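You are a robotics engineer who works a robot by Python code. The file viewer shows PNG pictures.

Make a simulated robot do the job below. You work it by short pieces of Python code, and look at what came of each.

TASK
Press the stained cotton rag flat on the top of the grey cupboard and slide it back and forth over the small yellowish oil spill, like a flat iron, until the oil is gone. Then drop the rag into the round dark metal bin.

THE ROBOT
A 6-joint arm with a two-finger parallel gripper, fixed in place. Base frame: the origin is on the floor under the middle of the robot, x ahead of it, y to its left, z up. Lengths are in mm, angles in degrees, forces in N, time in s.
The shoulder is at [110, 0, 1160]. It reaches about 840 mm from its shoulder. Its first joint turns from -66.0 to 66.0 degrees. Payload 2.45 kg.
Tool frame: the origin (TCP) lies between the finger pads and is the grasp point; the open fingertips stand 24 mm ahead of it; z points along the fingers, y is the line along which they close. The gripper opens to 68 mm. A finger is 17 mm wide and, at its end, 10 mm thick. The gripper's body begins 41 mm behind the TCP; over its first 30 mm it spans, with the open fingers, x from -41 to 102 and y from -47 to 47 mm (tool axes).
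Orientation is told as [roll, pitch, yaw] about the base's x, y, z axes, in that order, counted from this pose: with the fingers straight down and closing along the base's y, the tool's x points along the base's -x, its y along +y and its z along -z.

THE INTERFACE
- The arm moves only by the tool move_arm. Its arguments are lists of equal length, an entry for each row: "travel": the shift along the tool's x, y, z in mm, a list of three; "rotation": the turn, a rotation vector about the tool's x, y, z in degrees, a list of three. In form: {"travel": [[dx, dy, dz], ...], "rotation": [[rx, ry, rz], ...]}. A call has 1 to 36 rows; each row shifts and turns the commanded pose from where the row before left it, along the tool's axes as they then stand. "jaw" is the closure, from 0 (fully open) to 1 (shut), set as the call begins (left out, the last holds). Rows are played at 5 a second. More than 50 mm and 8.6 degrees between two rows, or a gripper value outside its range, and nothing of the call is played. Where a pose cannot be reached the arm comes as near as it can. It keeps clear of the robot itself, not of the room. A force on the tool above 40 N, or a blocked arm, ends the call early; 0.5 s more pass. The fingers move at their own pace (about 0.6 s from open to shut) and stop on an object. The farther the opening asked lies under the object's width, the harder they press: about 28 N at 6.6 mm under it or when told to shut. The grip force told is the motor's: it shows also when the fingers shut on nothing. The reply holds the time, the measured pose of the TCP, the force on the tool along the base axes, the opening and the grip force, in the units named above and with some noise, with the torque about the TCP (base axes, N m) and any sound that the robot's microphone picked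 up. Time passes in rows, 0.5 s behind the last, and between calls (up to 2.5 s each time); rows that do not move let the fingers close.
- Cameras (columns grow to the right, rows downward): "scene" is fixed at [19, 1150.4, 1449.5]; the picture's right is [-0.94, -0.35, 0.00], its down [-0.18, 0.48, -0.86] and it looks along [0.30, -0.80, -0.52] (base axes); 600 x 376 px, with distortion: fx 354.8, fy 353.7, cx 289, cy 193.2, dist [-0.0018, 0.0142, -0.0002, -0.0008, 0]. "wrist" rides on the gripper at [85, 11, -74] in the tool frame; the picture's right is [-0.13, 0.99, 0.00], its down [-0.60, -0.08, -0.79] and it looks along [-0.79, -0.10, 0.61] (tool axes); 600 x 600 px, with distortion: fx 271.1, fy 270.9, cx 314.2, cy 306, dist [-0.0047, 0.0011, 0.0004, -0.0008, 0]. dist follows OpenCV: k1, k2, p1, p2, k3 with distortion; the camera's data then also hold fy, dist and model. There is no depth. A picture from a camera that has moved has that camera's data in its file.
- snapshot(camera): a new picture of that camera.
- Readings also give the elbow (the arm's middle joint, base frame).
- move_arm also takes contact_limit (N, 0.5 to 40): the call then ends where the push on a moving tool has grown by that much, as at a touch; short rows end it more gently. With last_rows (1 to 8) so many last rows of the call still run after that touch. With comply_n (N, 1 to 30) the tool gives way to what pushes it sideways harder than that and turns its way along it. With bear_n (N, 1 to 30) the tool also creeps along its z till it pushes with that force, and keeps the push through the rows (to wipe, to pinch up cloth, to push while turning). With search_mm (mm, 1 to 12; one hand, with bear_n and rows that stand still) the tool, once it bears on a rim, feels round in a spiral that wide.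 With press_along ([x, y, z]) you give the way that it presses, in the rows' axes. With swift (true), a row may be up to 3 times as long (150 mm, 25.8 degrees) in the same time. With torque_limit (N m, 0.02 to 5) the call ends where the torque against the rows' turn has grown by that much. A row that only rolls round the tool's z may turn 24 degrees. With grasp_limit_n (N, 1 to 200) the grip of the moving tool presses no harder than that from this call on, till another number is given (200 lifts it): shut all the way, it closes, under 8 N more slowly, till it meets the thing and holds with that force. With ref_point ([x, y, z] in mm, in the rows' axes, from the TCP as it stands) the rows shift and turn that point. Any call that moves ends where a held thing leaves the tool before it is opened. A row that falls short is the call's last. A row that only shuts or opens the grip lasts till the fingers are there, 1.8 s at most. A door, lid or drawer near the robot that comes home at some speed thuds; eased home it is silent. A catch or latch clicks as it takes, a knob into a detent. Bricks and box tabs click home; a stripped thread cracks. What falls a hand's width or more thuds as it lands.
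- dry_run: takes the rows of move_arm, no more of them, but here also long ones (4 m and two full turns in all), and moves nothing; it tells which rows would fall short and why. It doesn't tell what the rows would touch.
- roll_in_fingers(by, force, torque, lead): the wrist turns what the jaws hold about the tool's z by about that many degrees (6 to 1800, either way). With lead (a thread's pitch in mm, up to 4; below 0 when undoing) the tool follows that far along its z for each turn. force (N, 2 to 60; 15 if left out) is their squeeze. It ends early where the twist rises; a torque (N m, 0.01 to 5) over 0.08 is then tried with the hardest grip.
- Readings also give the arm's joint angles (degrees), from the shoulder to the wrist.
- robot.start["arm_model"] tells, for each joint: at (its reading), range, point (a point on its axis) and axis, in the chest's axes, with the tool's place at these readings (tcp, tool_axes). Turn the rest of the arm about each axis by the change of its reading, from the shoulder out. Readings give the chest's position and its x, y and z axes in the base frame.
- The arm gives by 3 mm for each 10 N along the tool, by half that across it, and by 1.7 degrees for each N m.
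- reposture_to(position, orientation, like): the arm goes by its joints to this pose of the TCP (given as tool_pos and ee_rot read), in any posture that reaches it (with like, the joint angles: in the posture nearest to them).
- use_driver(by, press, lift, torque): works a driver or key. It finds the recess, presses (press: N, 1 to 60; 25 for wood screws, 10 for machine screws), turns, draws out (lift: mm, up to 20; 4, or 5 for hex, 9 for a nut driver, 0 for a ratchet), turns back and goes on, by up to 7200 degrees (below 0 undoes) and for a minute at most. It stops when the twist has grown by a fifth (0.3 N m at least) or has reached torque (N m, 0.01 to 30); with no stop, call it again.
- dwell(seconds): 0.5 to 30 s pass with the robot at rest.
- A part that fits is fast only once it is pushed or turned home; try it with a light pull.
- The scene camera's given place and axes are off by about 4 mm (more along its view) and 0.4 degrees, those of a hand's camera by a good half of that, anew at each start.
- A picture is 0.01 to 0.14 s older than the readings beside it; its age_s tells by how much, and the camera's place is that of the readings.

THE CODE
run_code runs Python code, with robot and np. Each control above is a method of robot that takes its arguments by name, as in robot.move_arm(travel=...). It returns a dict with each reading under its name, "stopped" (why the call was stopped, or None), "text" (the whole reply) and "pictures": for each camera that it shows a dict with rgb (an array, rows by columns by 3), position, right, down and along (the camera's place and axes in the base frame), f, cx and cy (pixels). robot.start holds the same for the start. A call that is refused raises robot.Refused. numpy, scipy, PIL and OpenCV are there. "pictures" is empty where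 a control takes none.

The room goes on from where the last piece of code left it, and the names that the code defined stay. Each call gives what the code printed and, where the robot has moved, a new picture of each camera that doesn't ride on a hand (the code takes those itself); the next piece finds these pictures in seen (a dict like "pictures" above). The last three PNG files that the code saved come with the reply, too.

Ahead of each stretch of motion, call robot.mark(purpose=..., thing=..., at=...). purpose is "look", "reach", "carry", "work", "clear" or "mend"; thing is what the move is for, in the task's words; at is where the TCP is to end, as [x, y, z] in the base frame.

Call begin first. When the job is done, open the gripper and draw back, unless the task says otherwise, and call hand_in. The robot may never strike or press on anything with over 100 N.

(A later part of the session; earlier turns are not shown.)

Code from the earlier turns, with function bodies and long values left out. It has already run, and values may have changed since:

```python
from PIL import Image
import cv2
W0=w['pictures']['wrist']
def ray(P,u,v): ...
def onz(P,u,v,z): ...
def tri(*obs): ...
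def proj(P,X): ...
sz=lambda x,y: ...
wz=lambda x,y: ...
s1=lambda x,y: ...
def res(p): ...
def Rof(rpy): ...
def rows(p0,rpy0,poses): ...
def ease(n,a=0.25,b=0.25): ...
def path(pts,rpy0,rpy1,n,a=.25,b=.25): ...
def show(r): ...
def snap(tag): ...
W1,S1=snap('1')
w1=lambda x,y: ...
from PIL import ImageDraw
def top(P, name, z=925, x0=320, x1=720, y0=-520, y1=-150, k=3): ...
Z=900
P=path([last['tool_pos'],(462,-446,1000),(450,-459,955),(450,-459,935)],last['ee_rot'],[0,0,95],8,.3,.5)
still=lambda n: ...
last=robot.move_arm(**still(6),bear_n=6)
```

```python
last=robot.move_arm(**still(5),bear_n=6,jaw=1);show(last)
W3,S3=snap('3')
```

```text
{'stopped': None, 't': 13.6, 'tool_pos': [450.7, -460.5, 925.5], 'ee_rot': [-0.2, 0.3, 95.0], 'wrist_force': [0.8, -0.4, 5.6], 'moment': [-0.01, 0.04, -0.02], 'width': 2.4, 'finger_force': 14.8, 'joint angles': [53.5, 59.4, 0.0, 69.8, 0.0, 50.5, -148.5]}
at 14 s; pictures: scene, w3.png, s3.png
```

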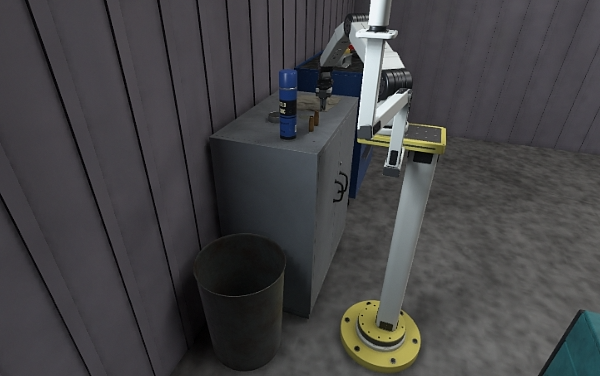

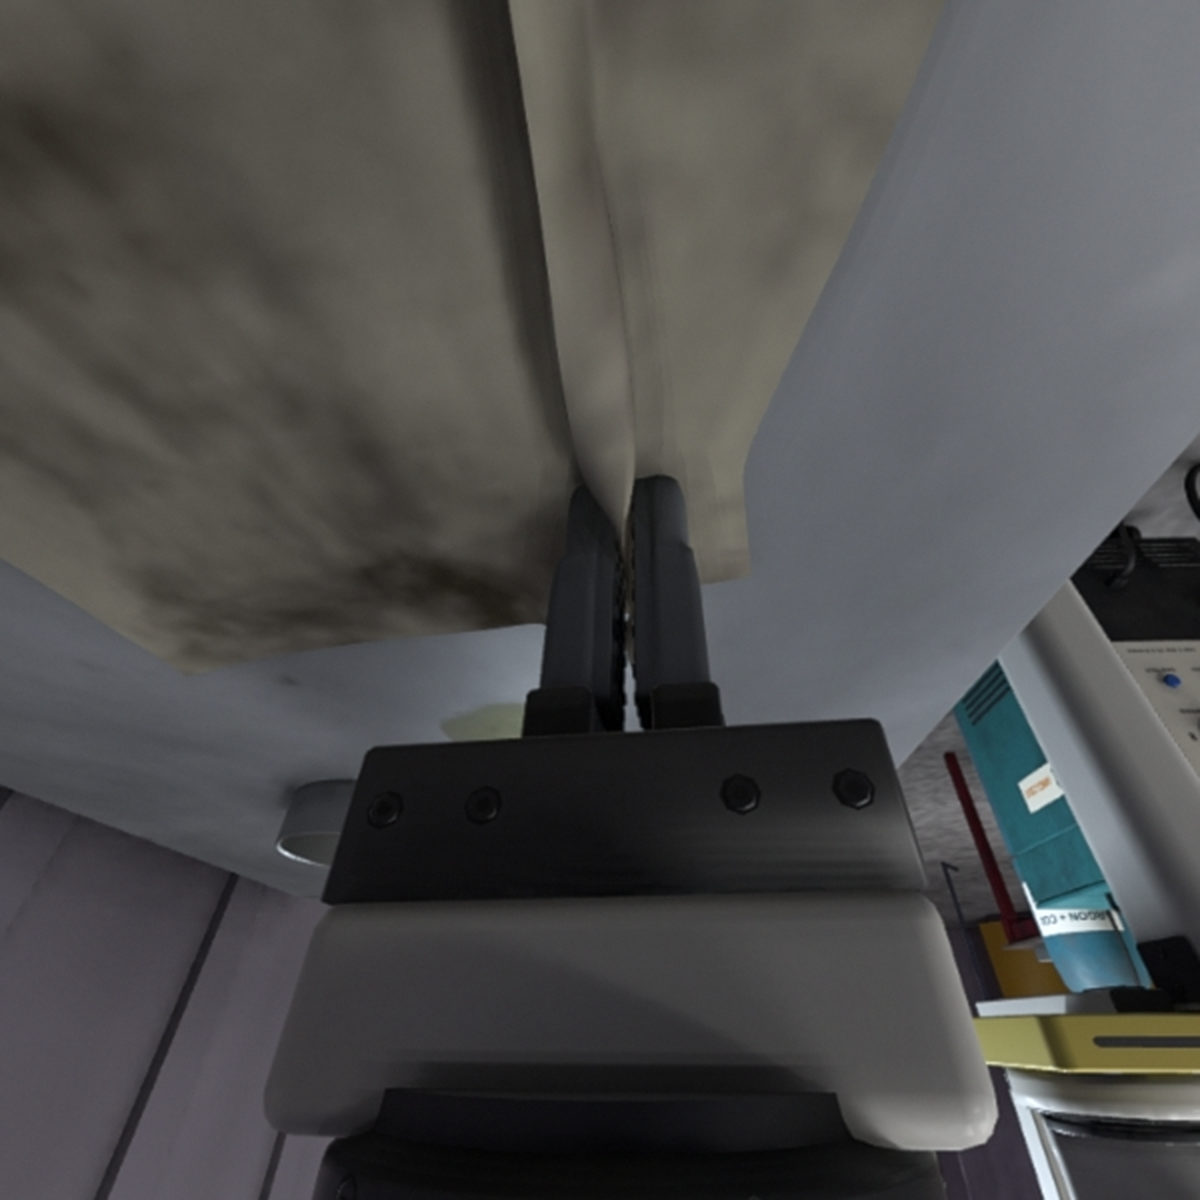

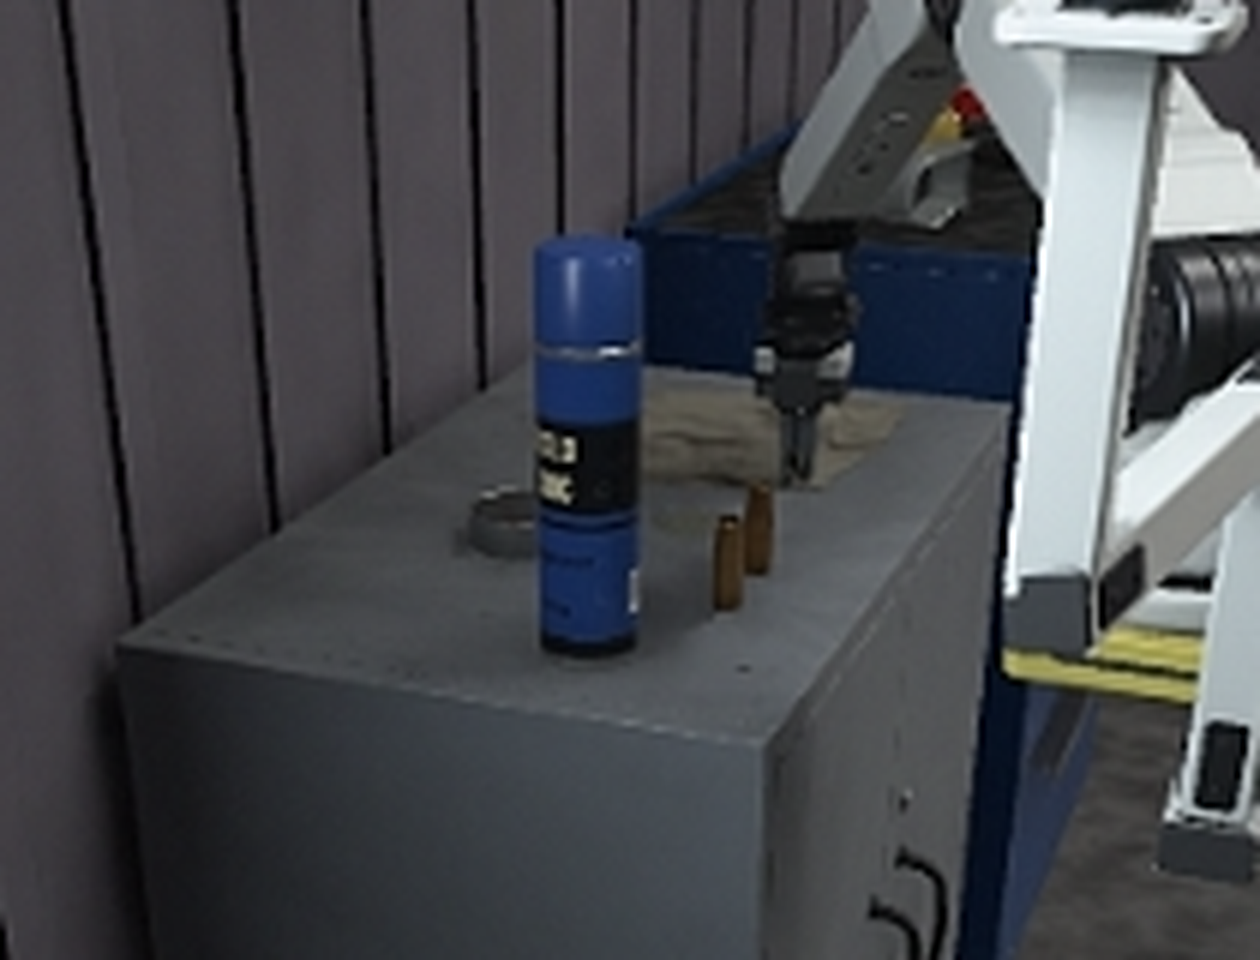

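```python
robot.mark(purpose='work',thing='slide the rag over the oil spill',at=[532,-358,925])
z=last['tool_pos'][2]
P=path([last['tool_pos'],(485,-398,z),(532,-358,z)],[0,0,95],[0,0,68],10,.25,.3)
last=robot.move_arm(**rows(last['tool_pos'],[0,0,95],P),bear_n=7);show(last)
W4,S4=snap('4');top(W4,'t4.png',z=901)
```

```text
{'stopped': None, 't': 16.0, 'tool_pos': [531.7, -358.1, 924.9], 'ee_rot': [0.0, 0.1, 68.3], 'wrist_force': [-0.5, -0.8, 5.6], 'moment': [-0.01, 0.06, 0.03], 'width': 2.4, 'finger_force': 14.5, 'joint angles': [40.3, 56.4, 0.0, 75.8, -0.1, 47.7, -108.6]}
at 16 s; pictures: scene, w4.png, s4.png, t4.png
```

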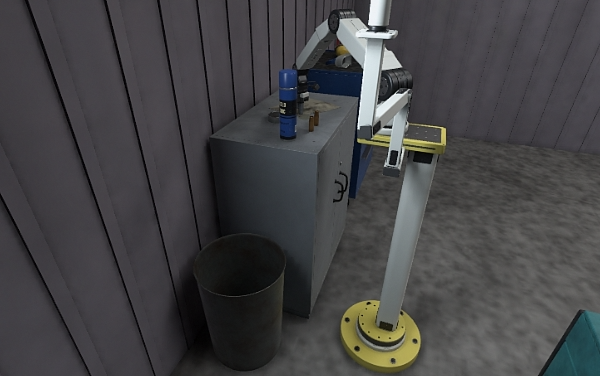

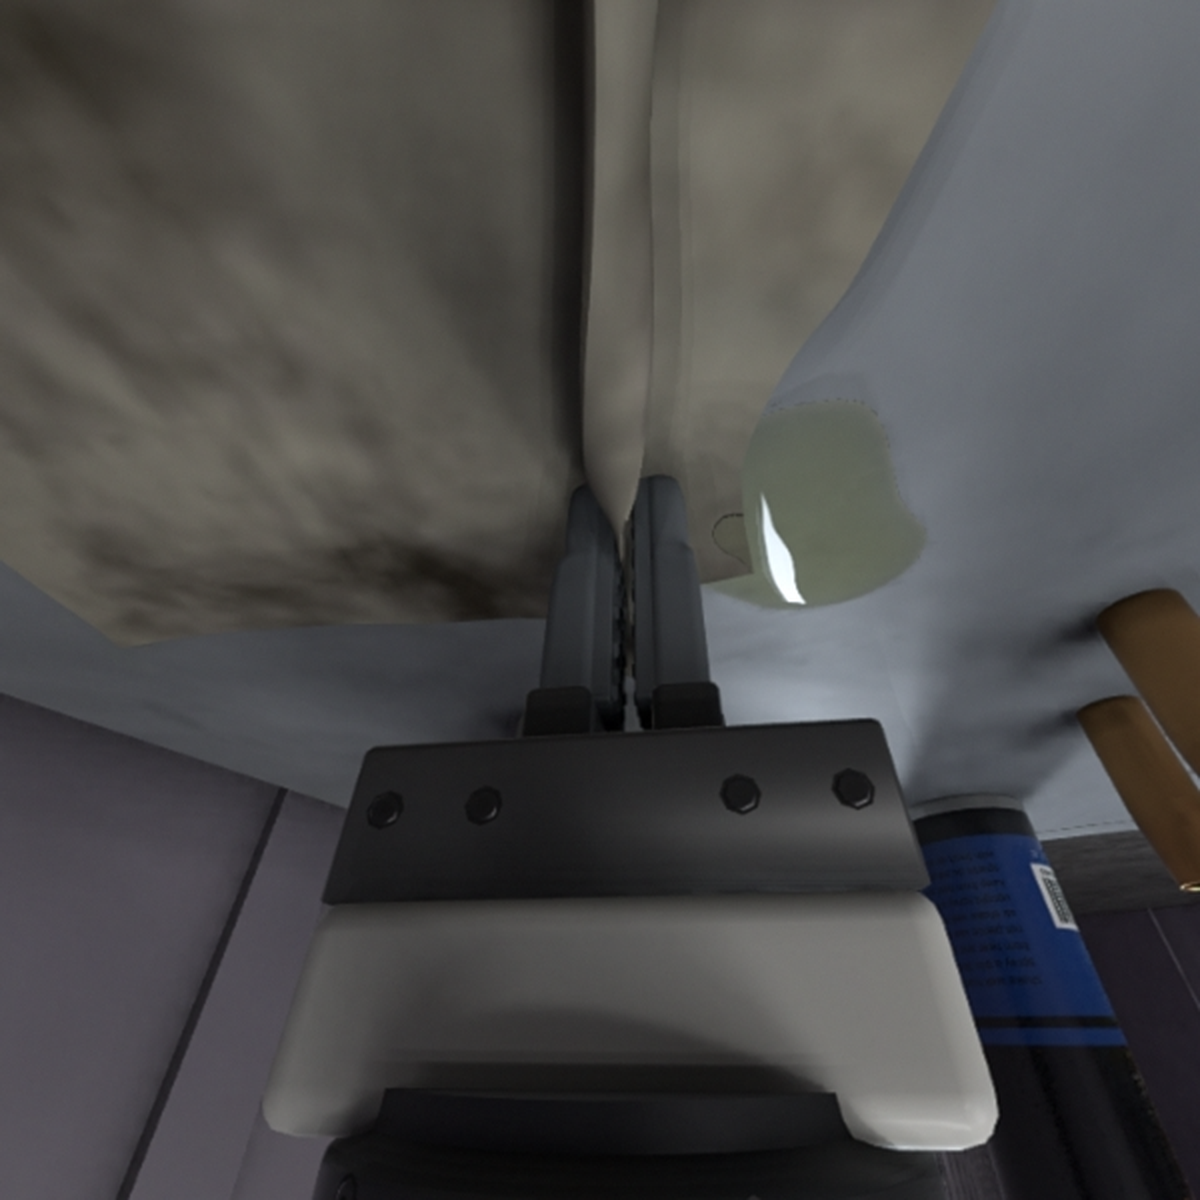

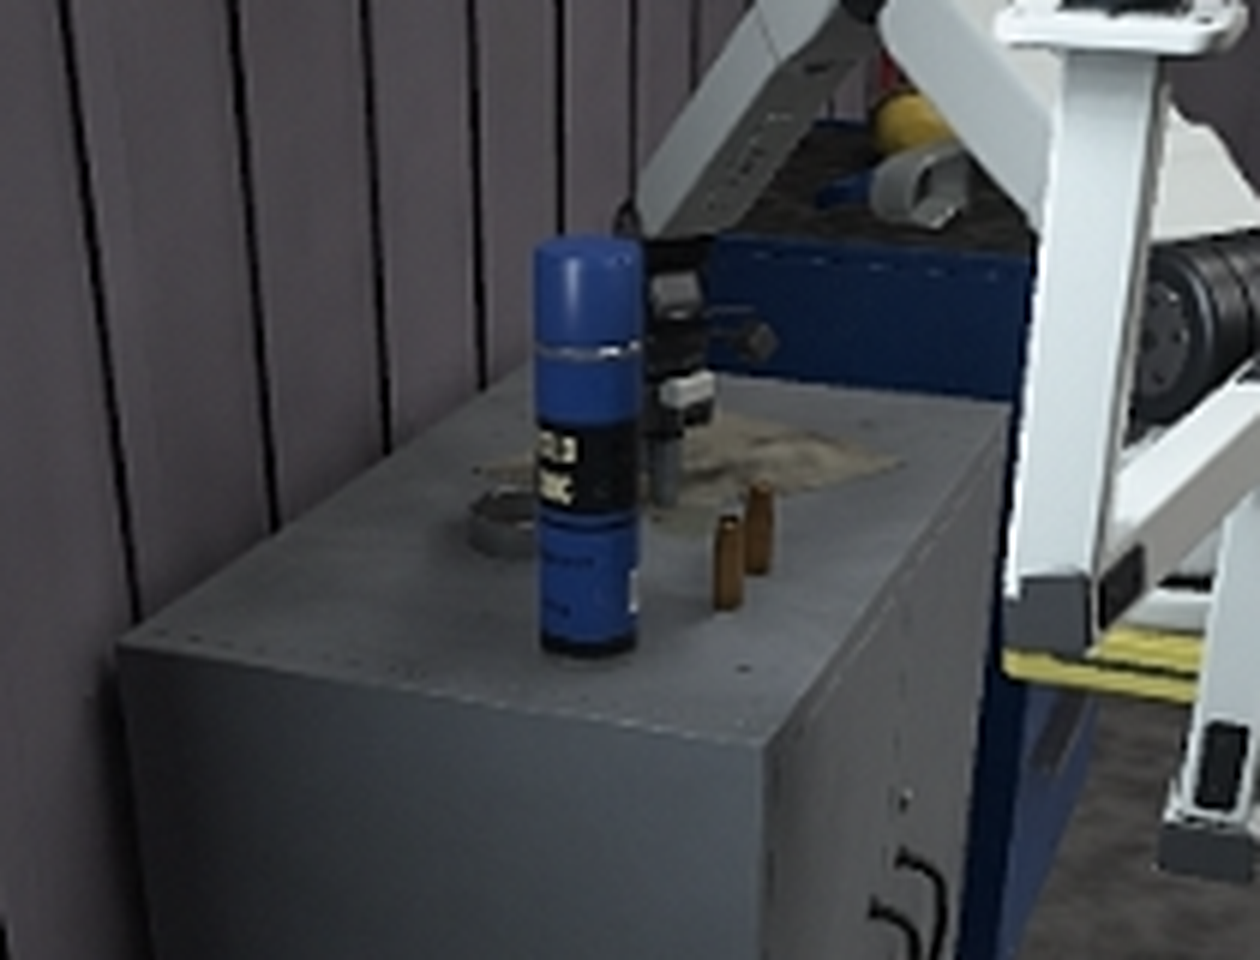

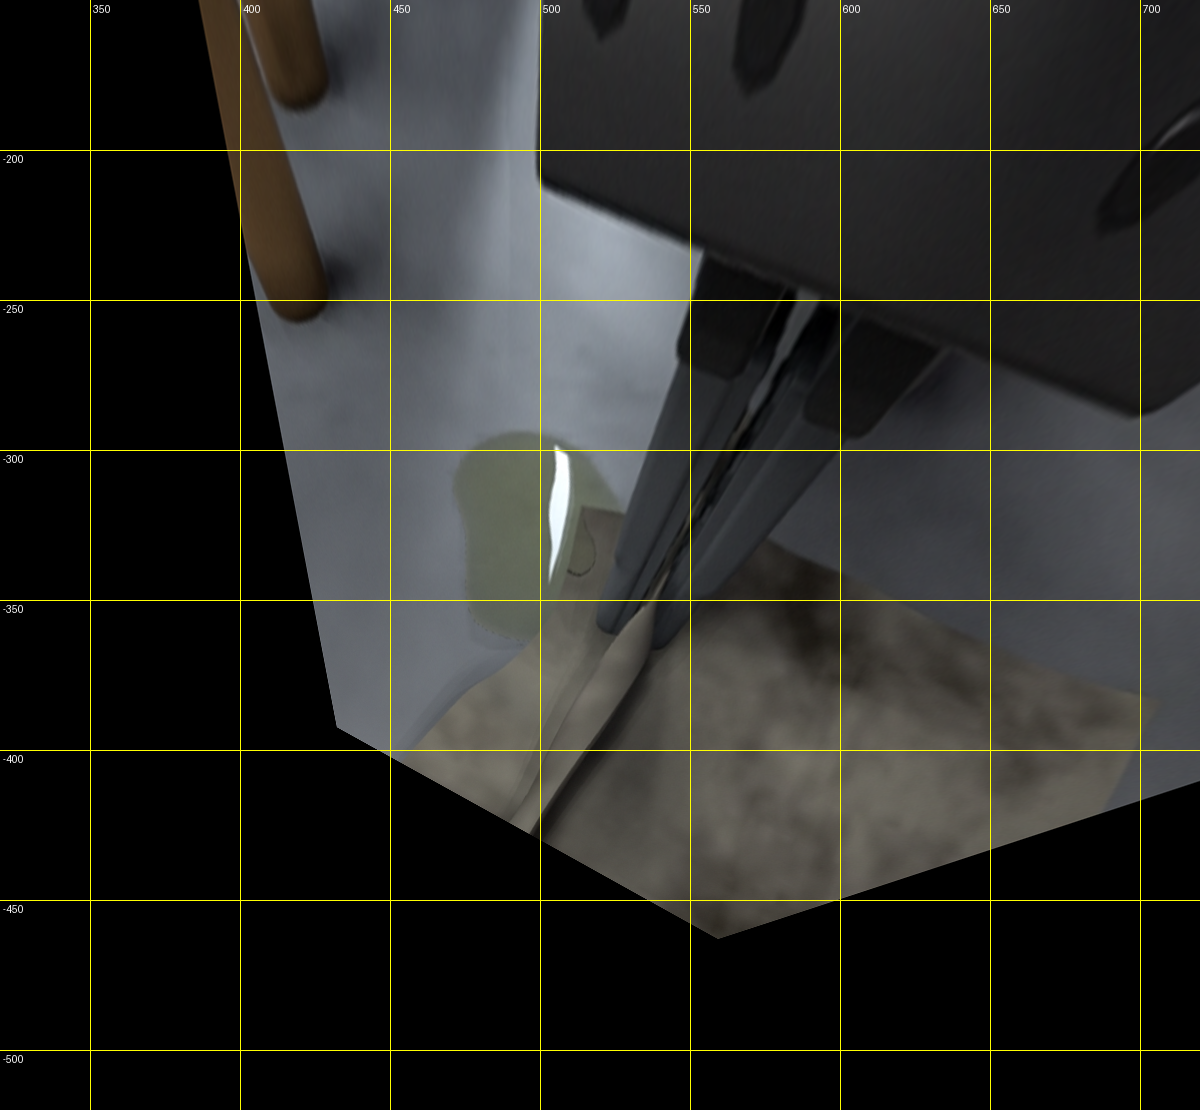

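```python
U=np.array([.92,-.39]);N=np.array([.39,.92]);U/=np.linalg.norm(U);N/=np.linalg.norm(N)
def strokes(p0,ends,yaw=68,k=4):
    cur=np.array([p0[:2]@U,p0[:2]@N]);out=[]
    for e in ends:
        e=np.array(e,float)
        for i in range(1,k+1):
            s=(1-np.cos(np.pi*i/k))/2;s=.5*s+.5*i/k;t=min(1,2*i/k)
            u=cur[0]+(e[0]-cur[0])*s;n=cur[1]+(e[1]-cur[1])*t
            out.append((np.r_[U*u+N*n,p0[2]],[0,0,yaw]))
        cur=e
    return out
p0=np.array(last['tool_pos'])
P=strokes(p0,[(565,-137),(626,-128),(553,-118),(627,-108),(550,-98),(608,-89),(556,-86)])
robot.mark(purpose='work',thing='slide the rag back and forth over the oil spill',at=P[-1][0].round().tolist())
last=robot.move_arm(**rows(p0,[0,0,68],P),bear_n=8);show(last)
W5,S5=snap('5');top(W5,'t5.png',z=901)
```

```text
{'stopped': None, 't': 22.1, 'tool_pos': [480.3, -295.8, 925.3], 'ee_rot': [-0.5, 0.1, 68.3], 'wrist_force': [2.3, -1.9, 6.9], 'moment': [-0.02, -0.01, 0.03], 'width': 2.4, 'finger_force': 14.6, 'joint angles': [38.7, 45.6, 0.0, 97.9, 0.1, 35.9, -107.0]}
at 22 s; pictures: scene, w5.png, s5.png, t5.png
```

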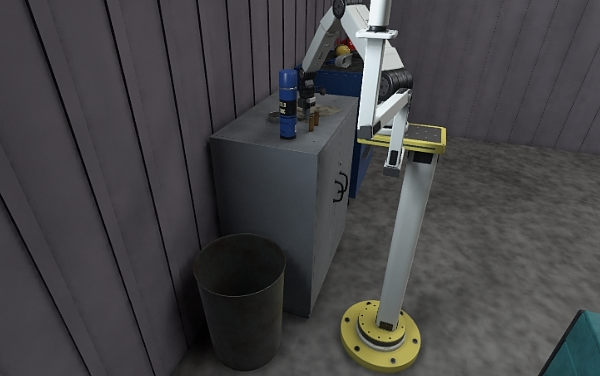

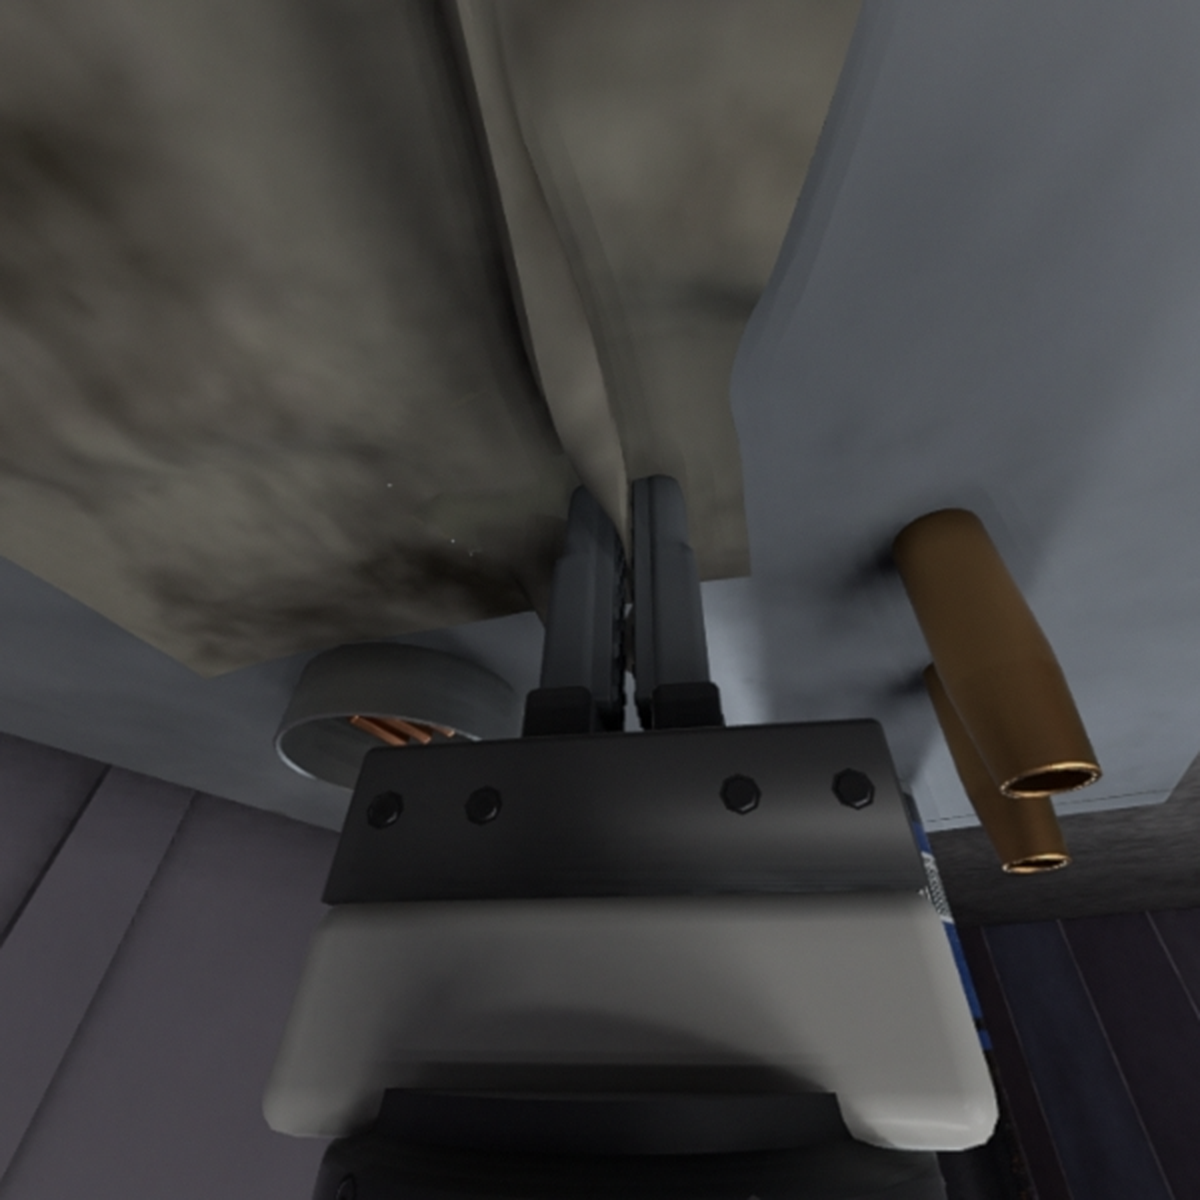

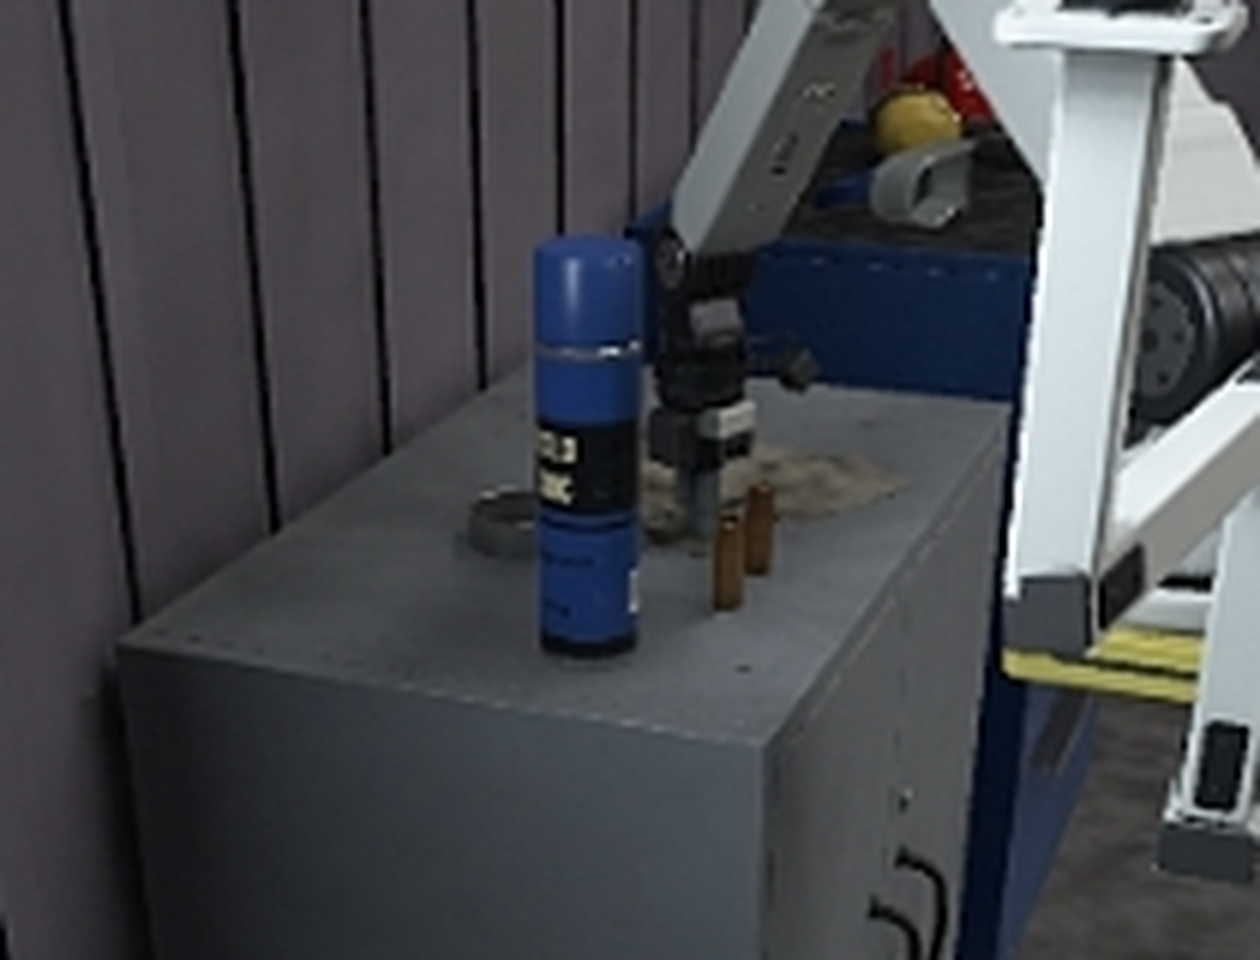

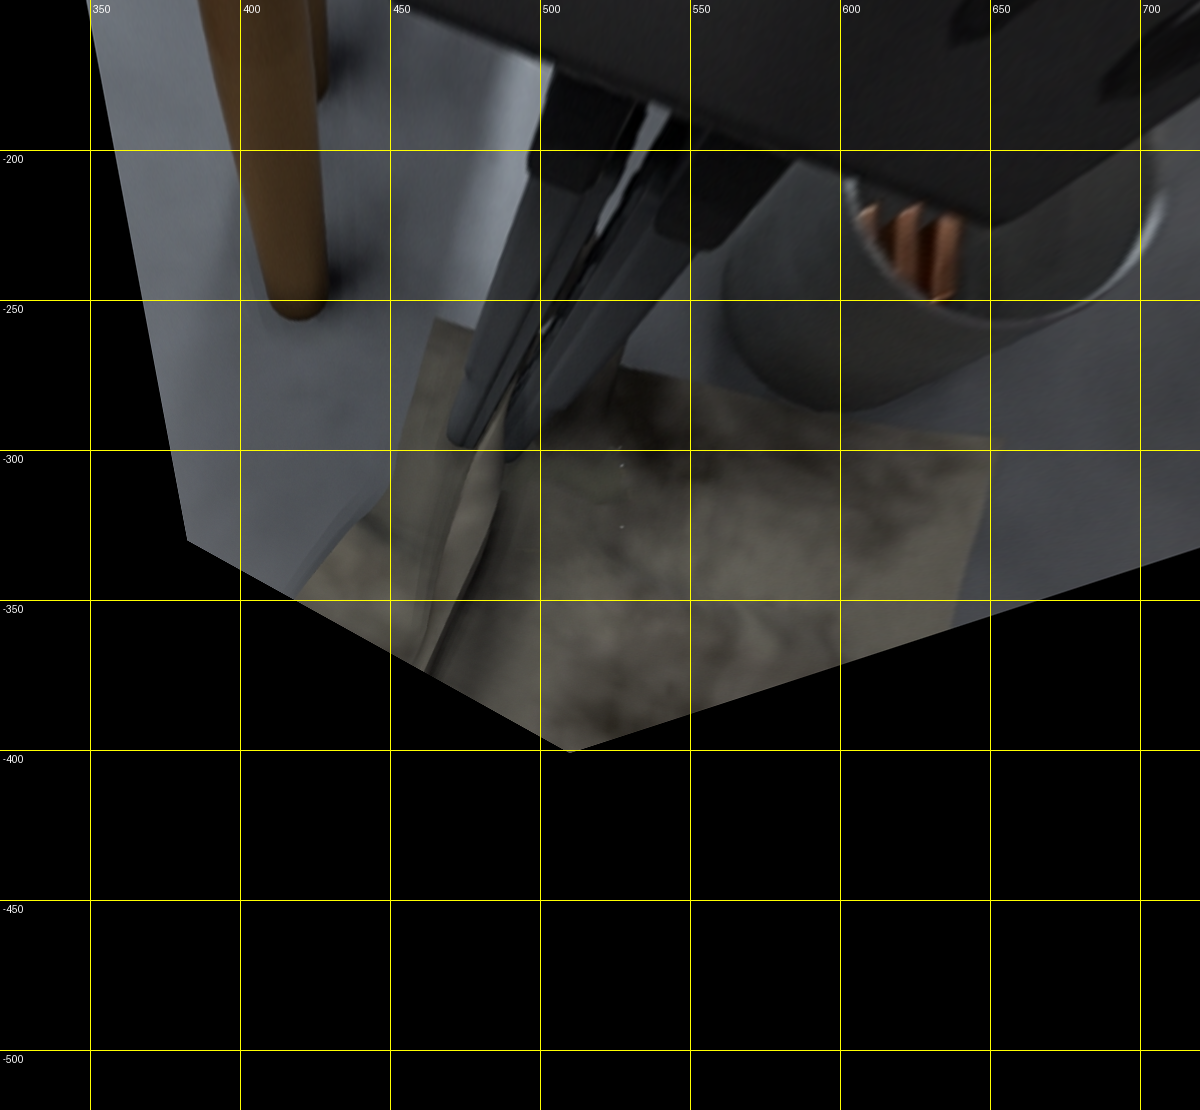

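```python
p0=np.array(last['tool_pos'])
P=strokes(p0,[(614,-84),(552,-97),(632,-102),(552,-115),(634,-124),(560,-138)])
P+=strokes(P[-1][0],[(668,-146)],k=6)
robot.mark(purpose='work',thing='slide the rag back and forth over the oil spill',at=P[-1][0].round().tolist())
last=robot.move_arm(**rows(p0,[0,0,68],P),bear_n=8);show(last)
W6,S6=snap('6');top(W6,'t6.png',z=901)
```

```text
{'stopped': None, 't': 28.7, 'tool_pos': [555.1, -395.8, 924.8], 'ee_rot': [0.0, 0.1, 68.2], 'wrist_force': [-2.9, 0.8, 7.4], 'moment': [0.04, 0.09, 0.0], 'width': 2.4, 'finger_force': 14.3, 'joint angles': [41.5, 64.0, 0.0, 60.6, -0.1, 55.4, -109.7]}
at 29 s; pictures: scene, w6.png, s6.png, t6.png
```

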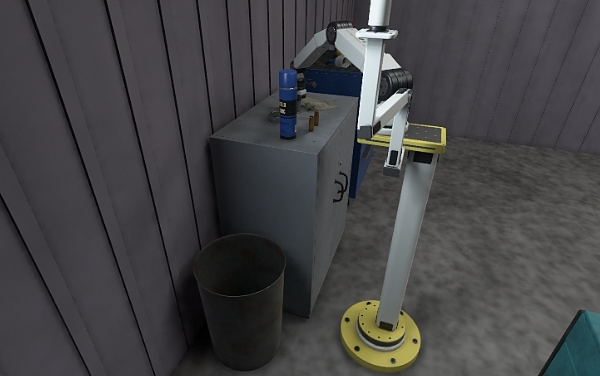

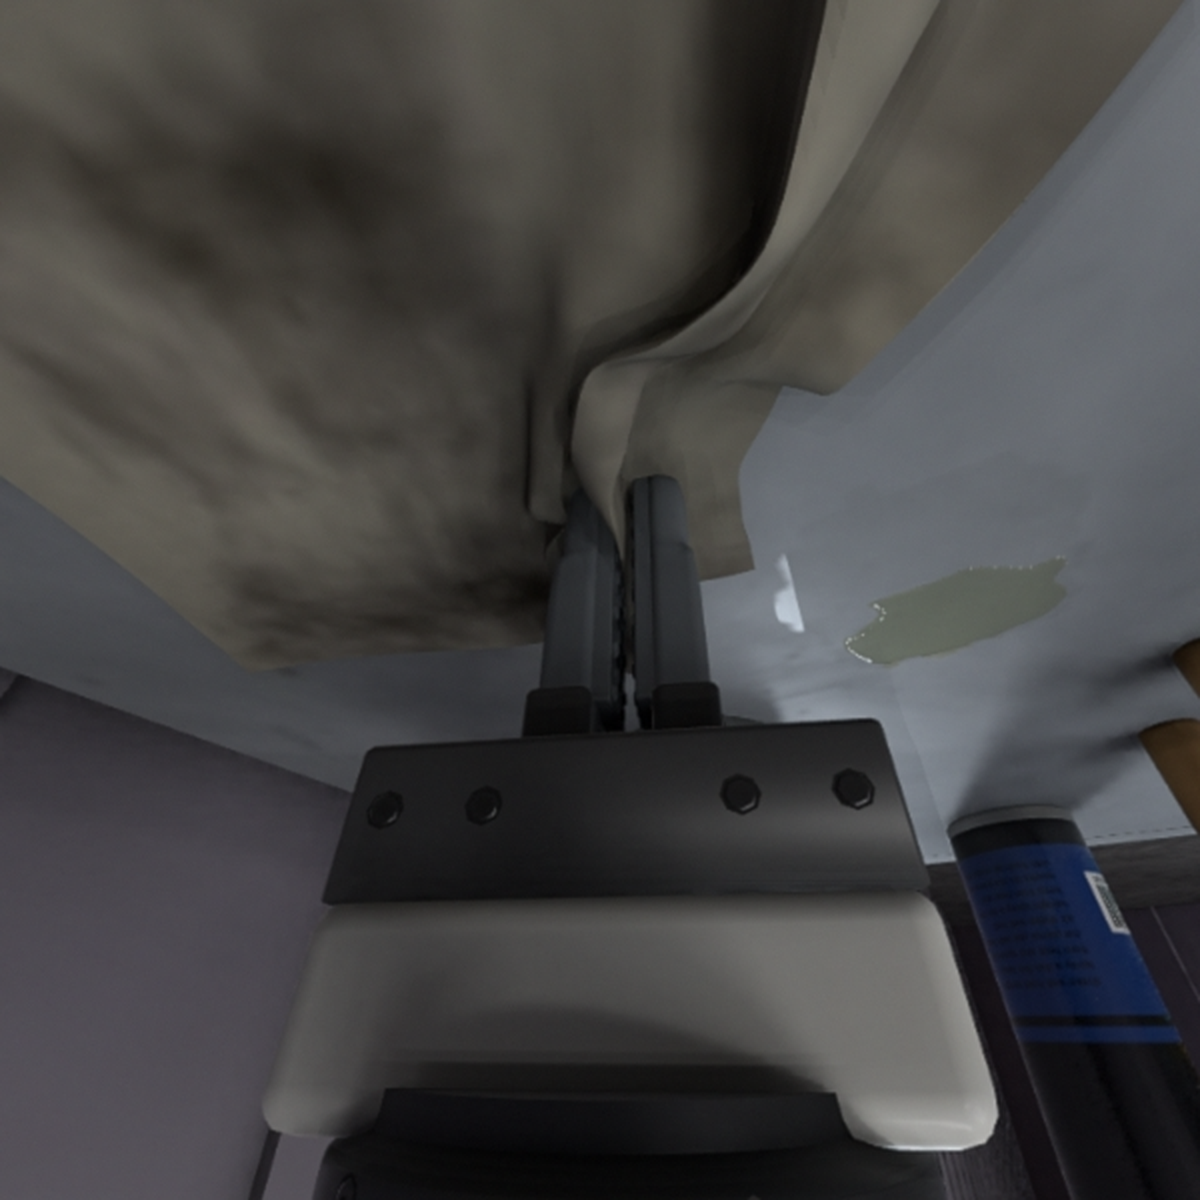

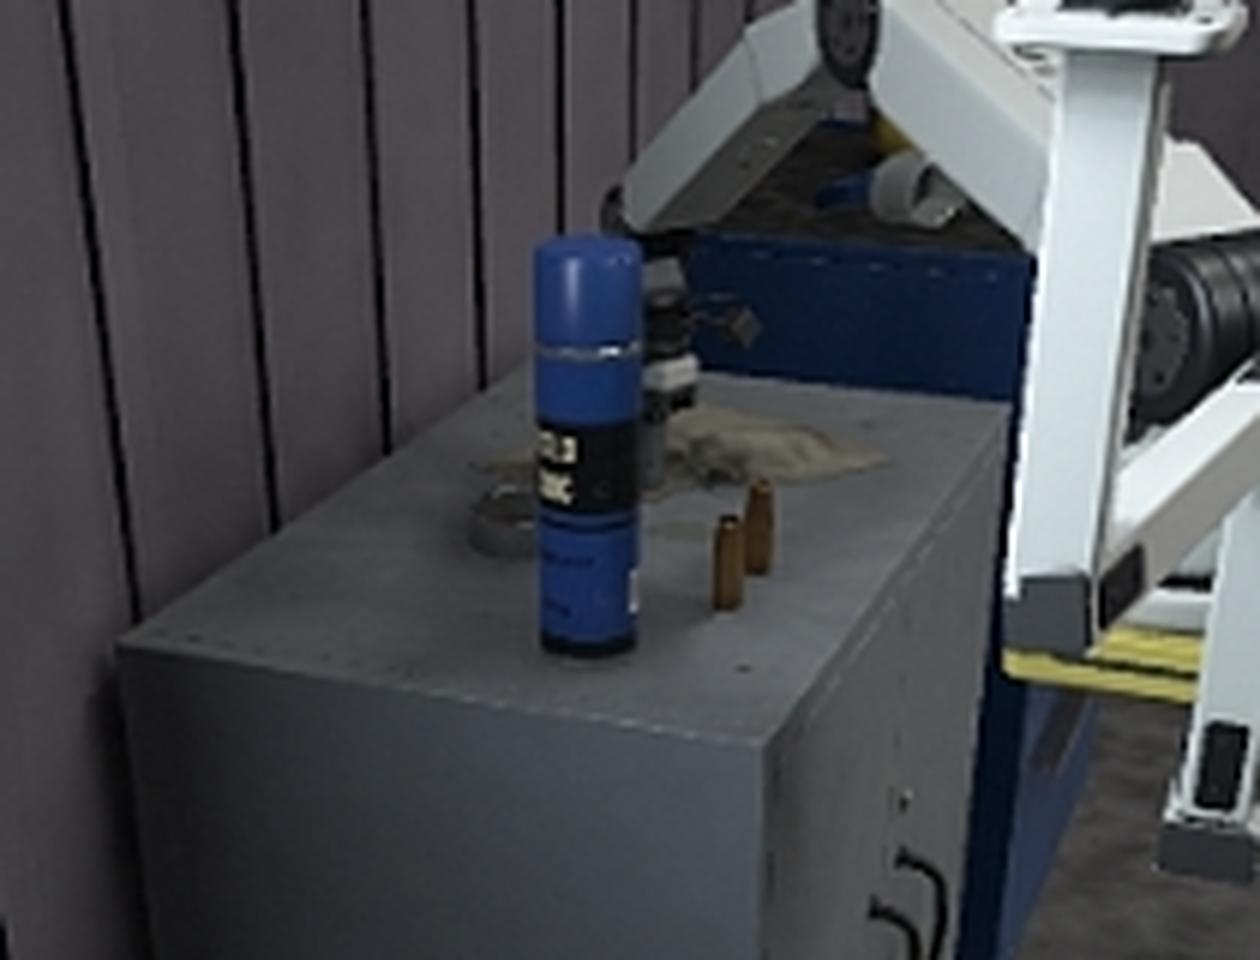

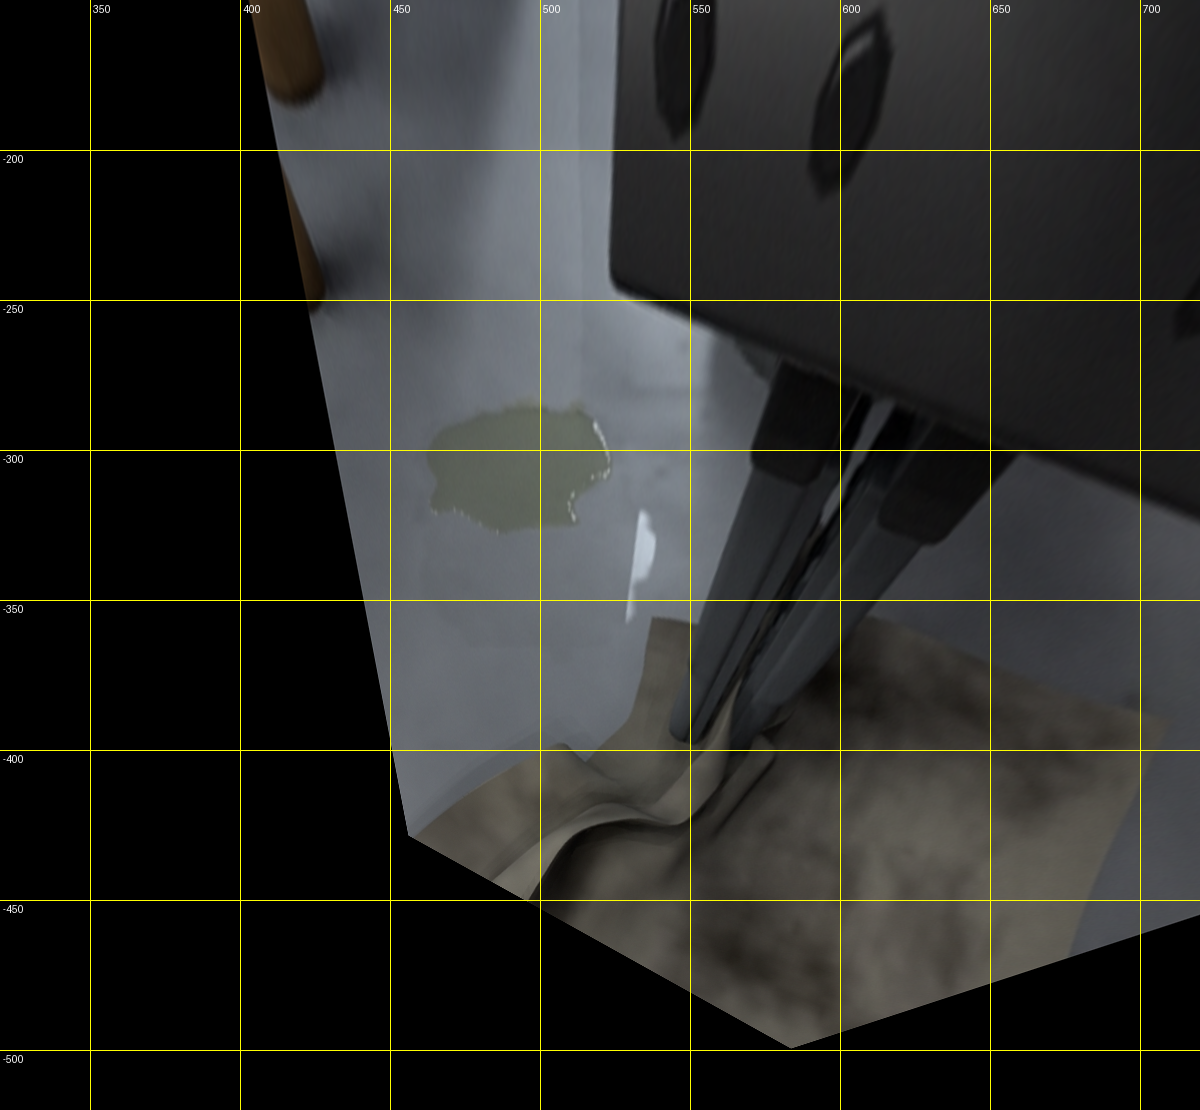

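```python
def enh(P,name,z=901,box=(420,600,-420,-240),k=5):
    top(P,'tmp.png',z=z,x0=box[0],x1=box[1],y0=box[2],y1=box[3],k=k)
    a=np.array(Image.open('tmp.png')).astype(float)
    g=np.clip((a-70)*3.5,0,255)
    yb=cv2.GaussianBlur((a[...,0]+a[...,1])/2/(a[...,2]+1),(0,0),3)
    c=cv2.applyColorMap(np.clip((yb-.85)/.3*255,0,255).astype('u1'),cv2.COLORMAP_JET)[...,::-1]
    Image.fromarray(np.hstack([g.astype('u1'),c])).save(name)
enh(W6,'e6.png');enh(W4,'e4.png')
import os;os.remove('tmp.png')
```

```text
at 29 s; pictures: e6.png, e4.png
```

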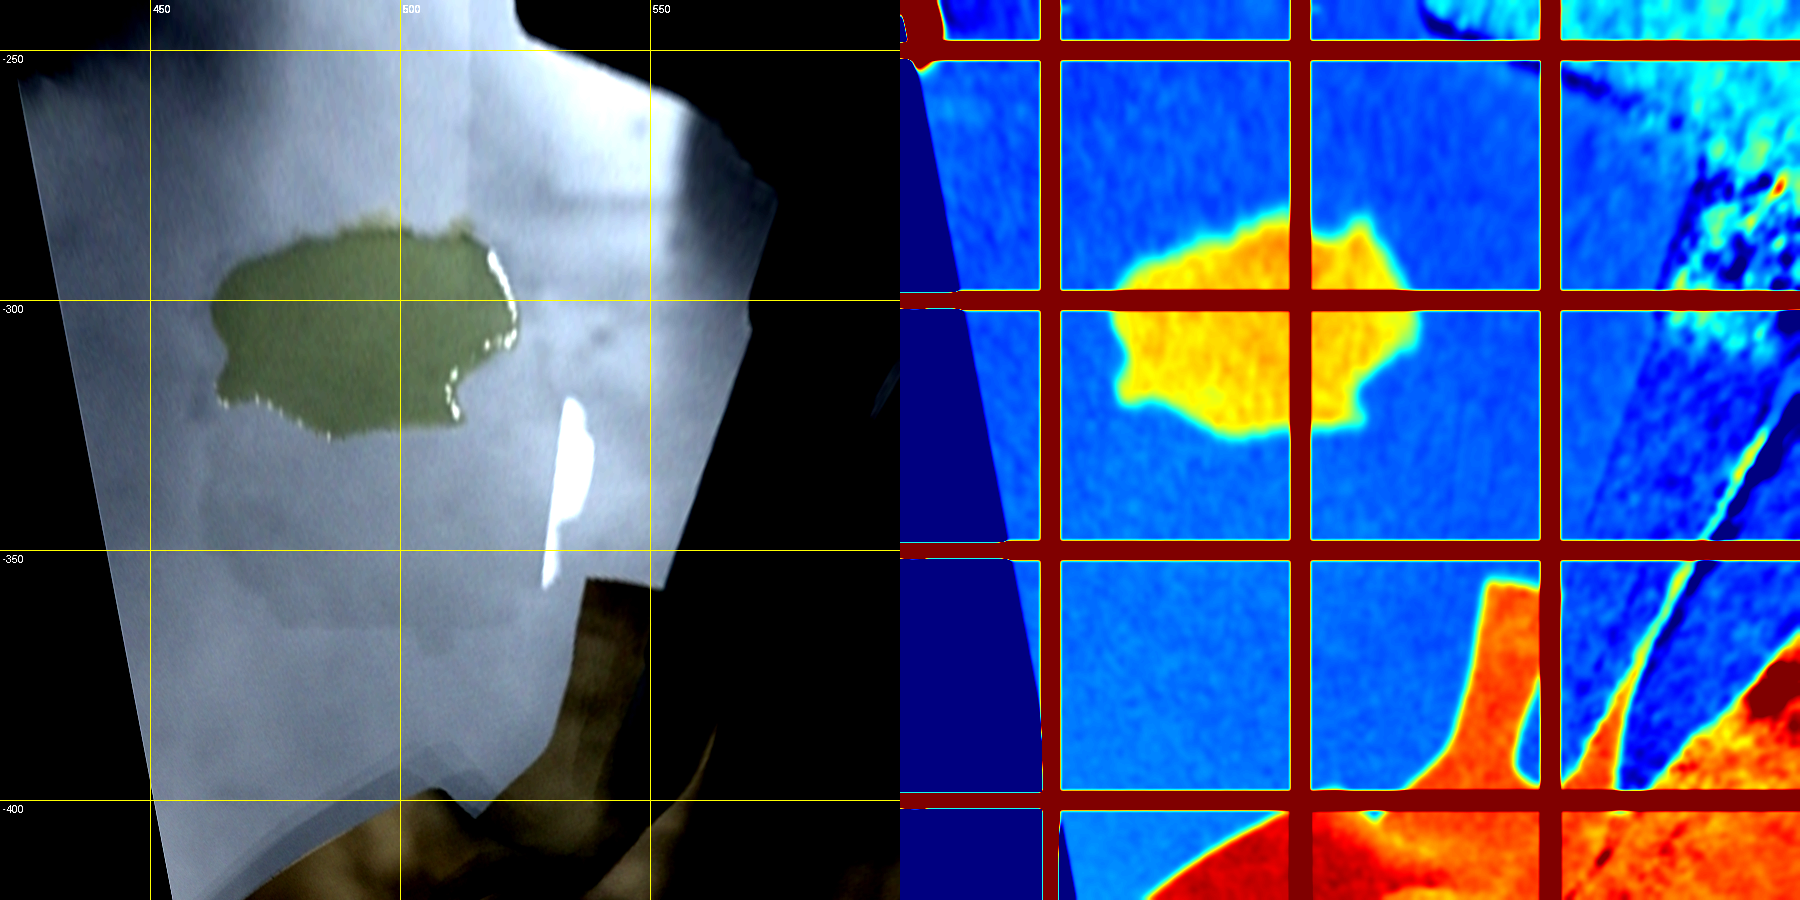

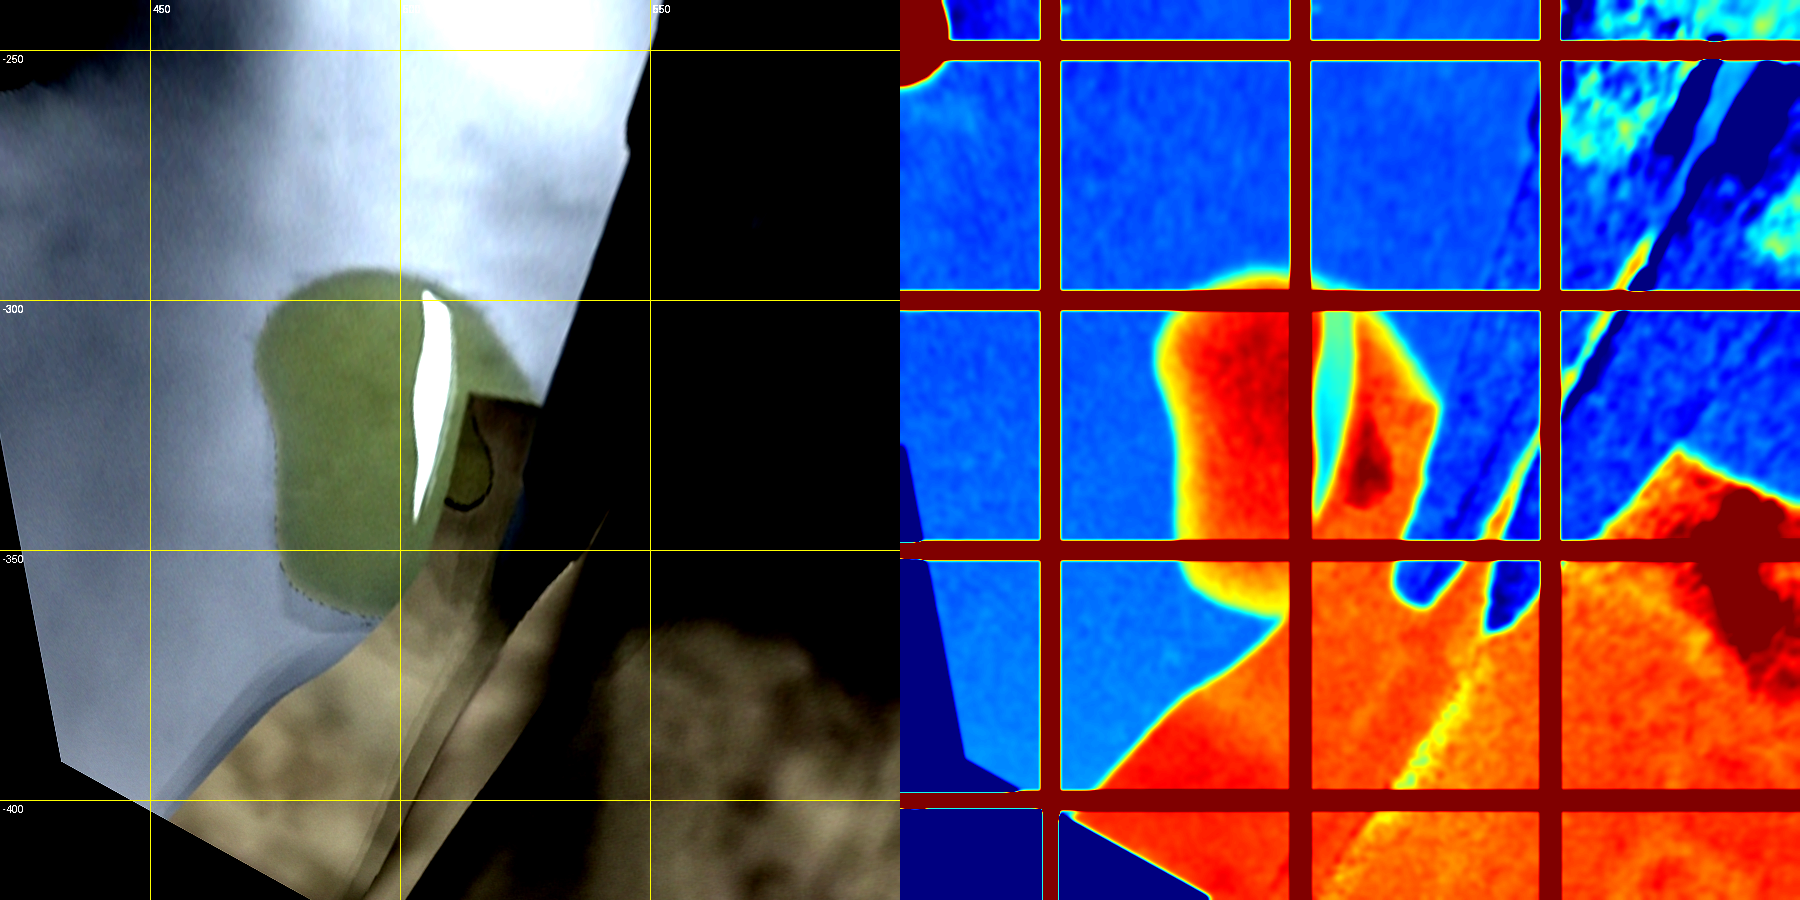

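```python
def zig(p0,yaw0,legs):
    cur=np.array(p0[:2],float);y0=yaw0;out=[]
    for x,y,yaw,k in legs:
        e=np.array([x,y],float)
        for i in range(1,k+1):
            s=.25*(1-np.cos(np.pi*i/k))+.5*i/k
            out.append((np.r_[cur+(e-cur)*s,p0[2]],[0,0,y0+(yaw-y0)*s]))
        cur=e;y0=yaw
    return out
p0=np.array(last['tool_pos'])
P=zig(p0,68,[(462,-322,60,6),(528,-312,54,4),(465,-298,52,4),(522,-296,52,4),(474,-281,52,4),(512,-278,52,3),(478,-274,52,3),(518,-288,52,4),(467,-292,52,4)])
robot.mark(purpose='work',thing='slide the rag back and forth over the oil spill',at=P[-1][0].round().tolist())
last=robot.move_arm(**rows(p0,[0,0,68],P),bear_n=9);show(last)
W7,S7=snap('7');top(W7,'t7.png',z=901)
```

```text
{'stopped': None, 't': 36.4, 'tool_pos': [471.6, -292.2, 926.8], 'ee_rot': [-0.7, -0.2, 51.9], 'wrist_force': [3.2, 0.2, 10.7], 'moment': [-0.01, -0.01, 0.01], 'width': 2.4, 'finger_force': 14.2, 'joint angles': [39.1, 44.3, 0.0, 100.6, 0.5, 34.4, -91.4]}
at 36 s; pictures: scene, w7.png, s7.png, t7.png
```

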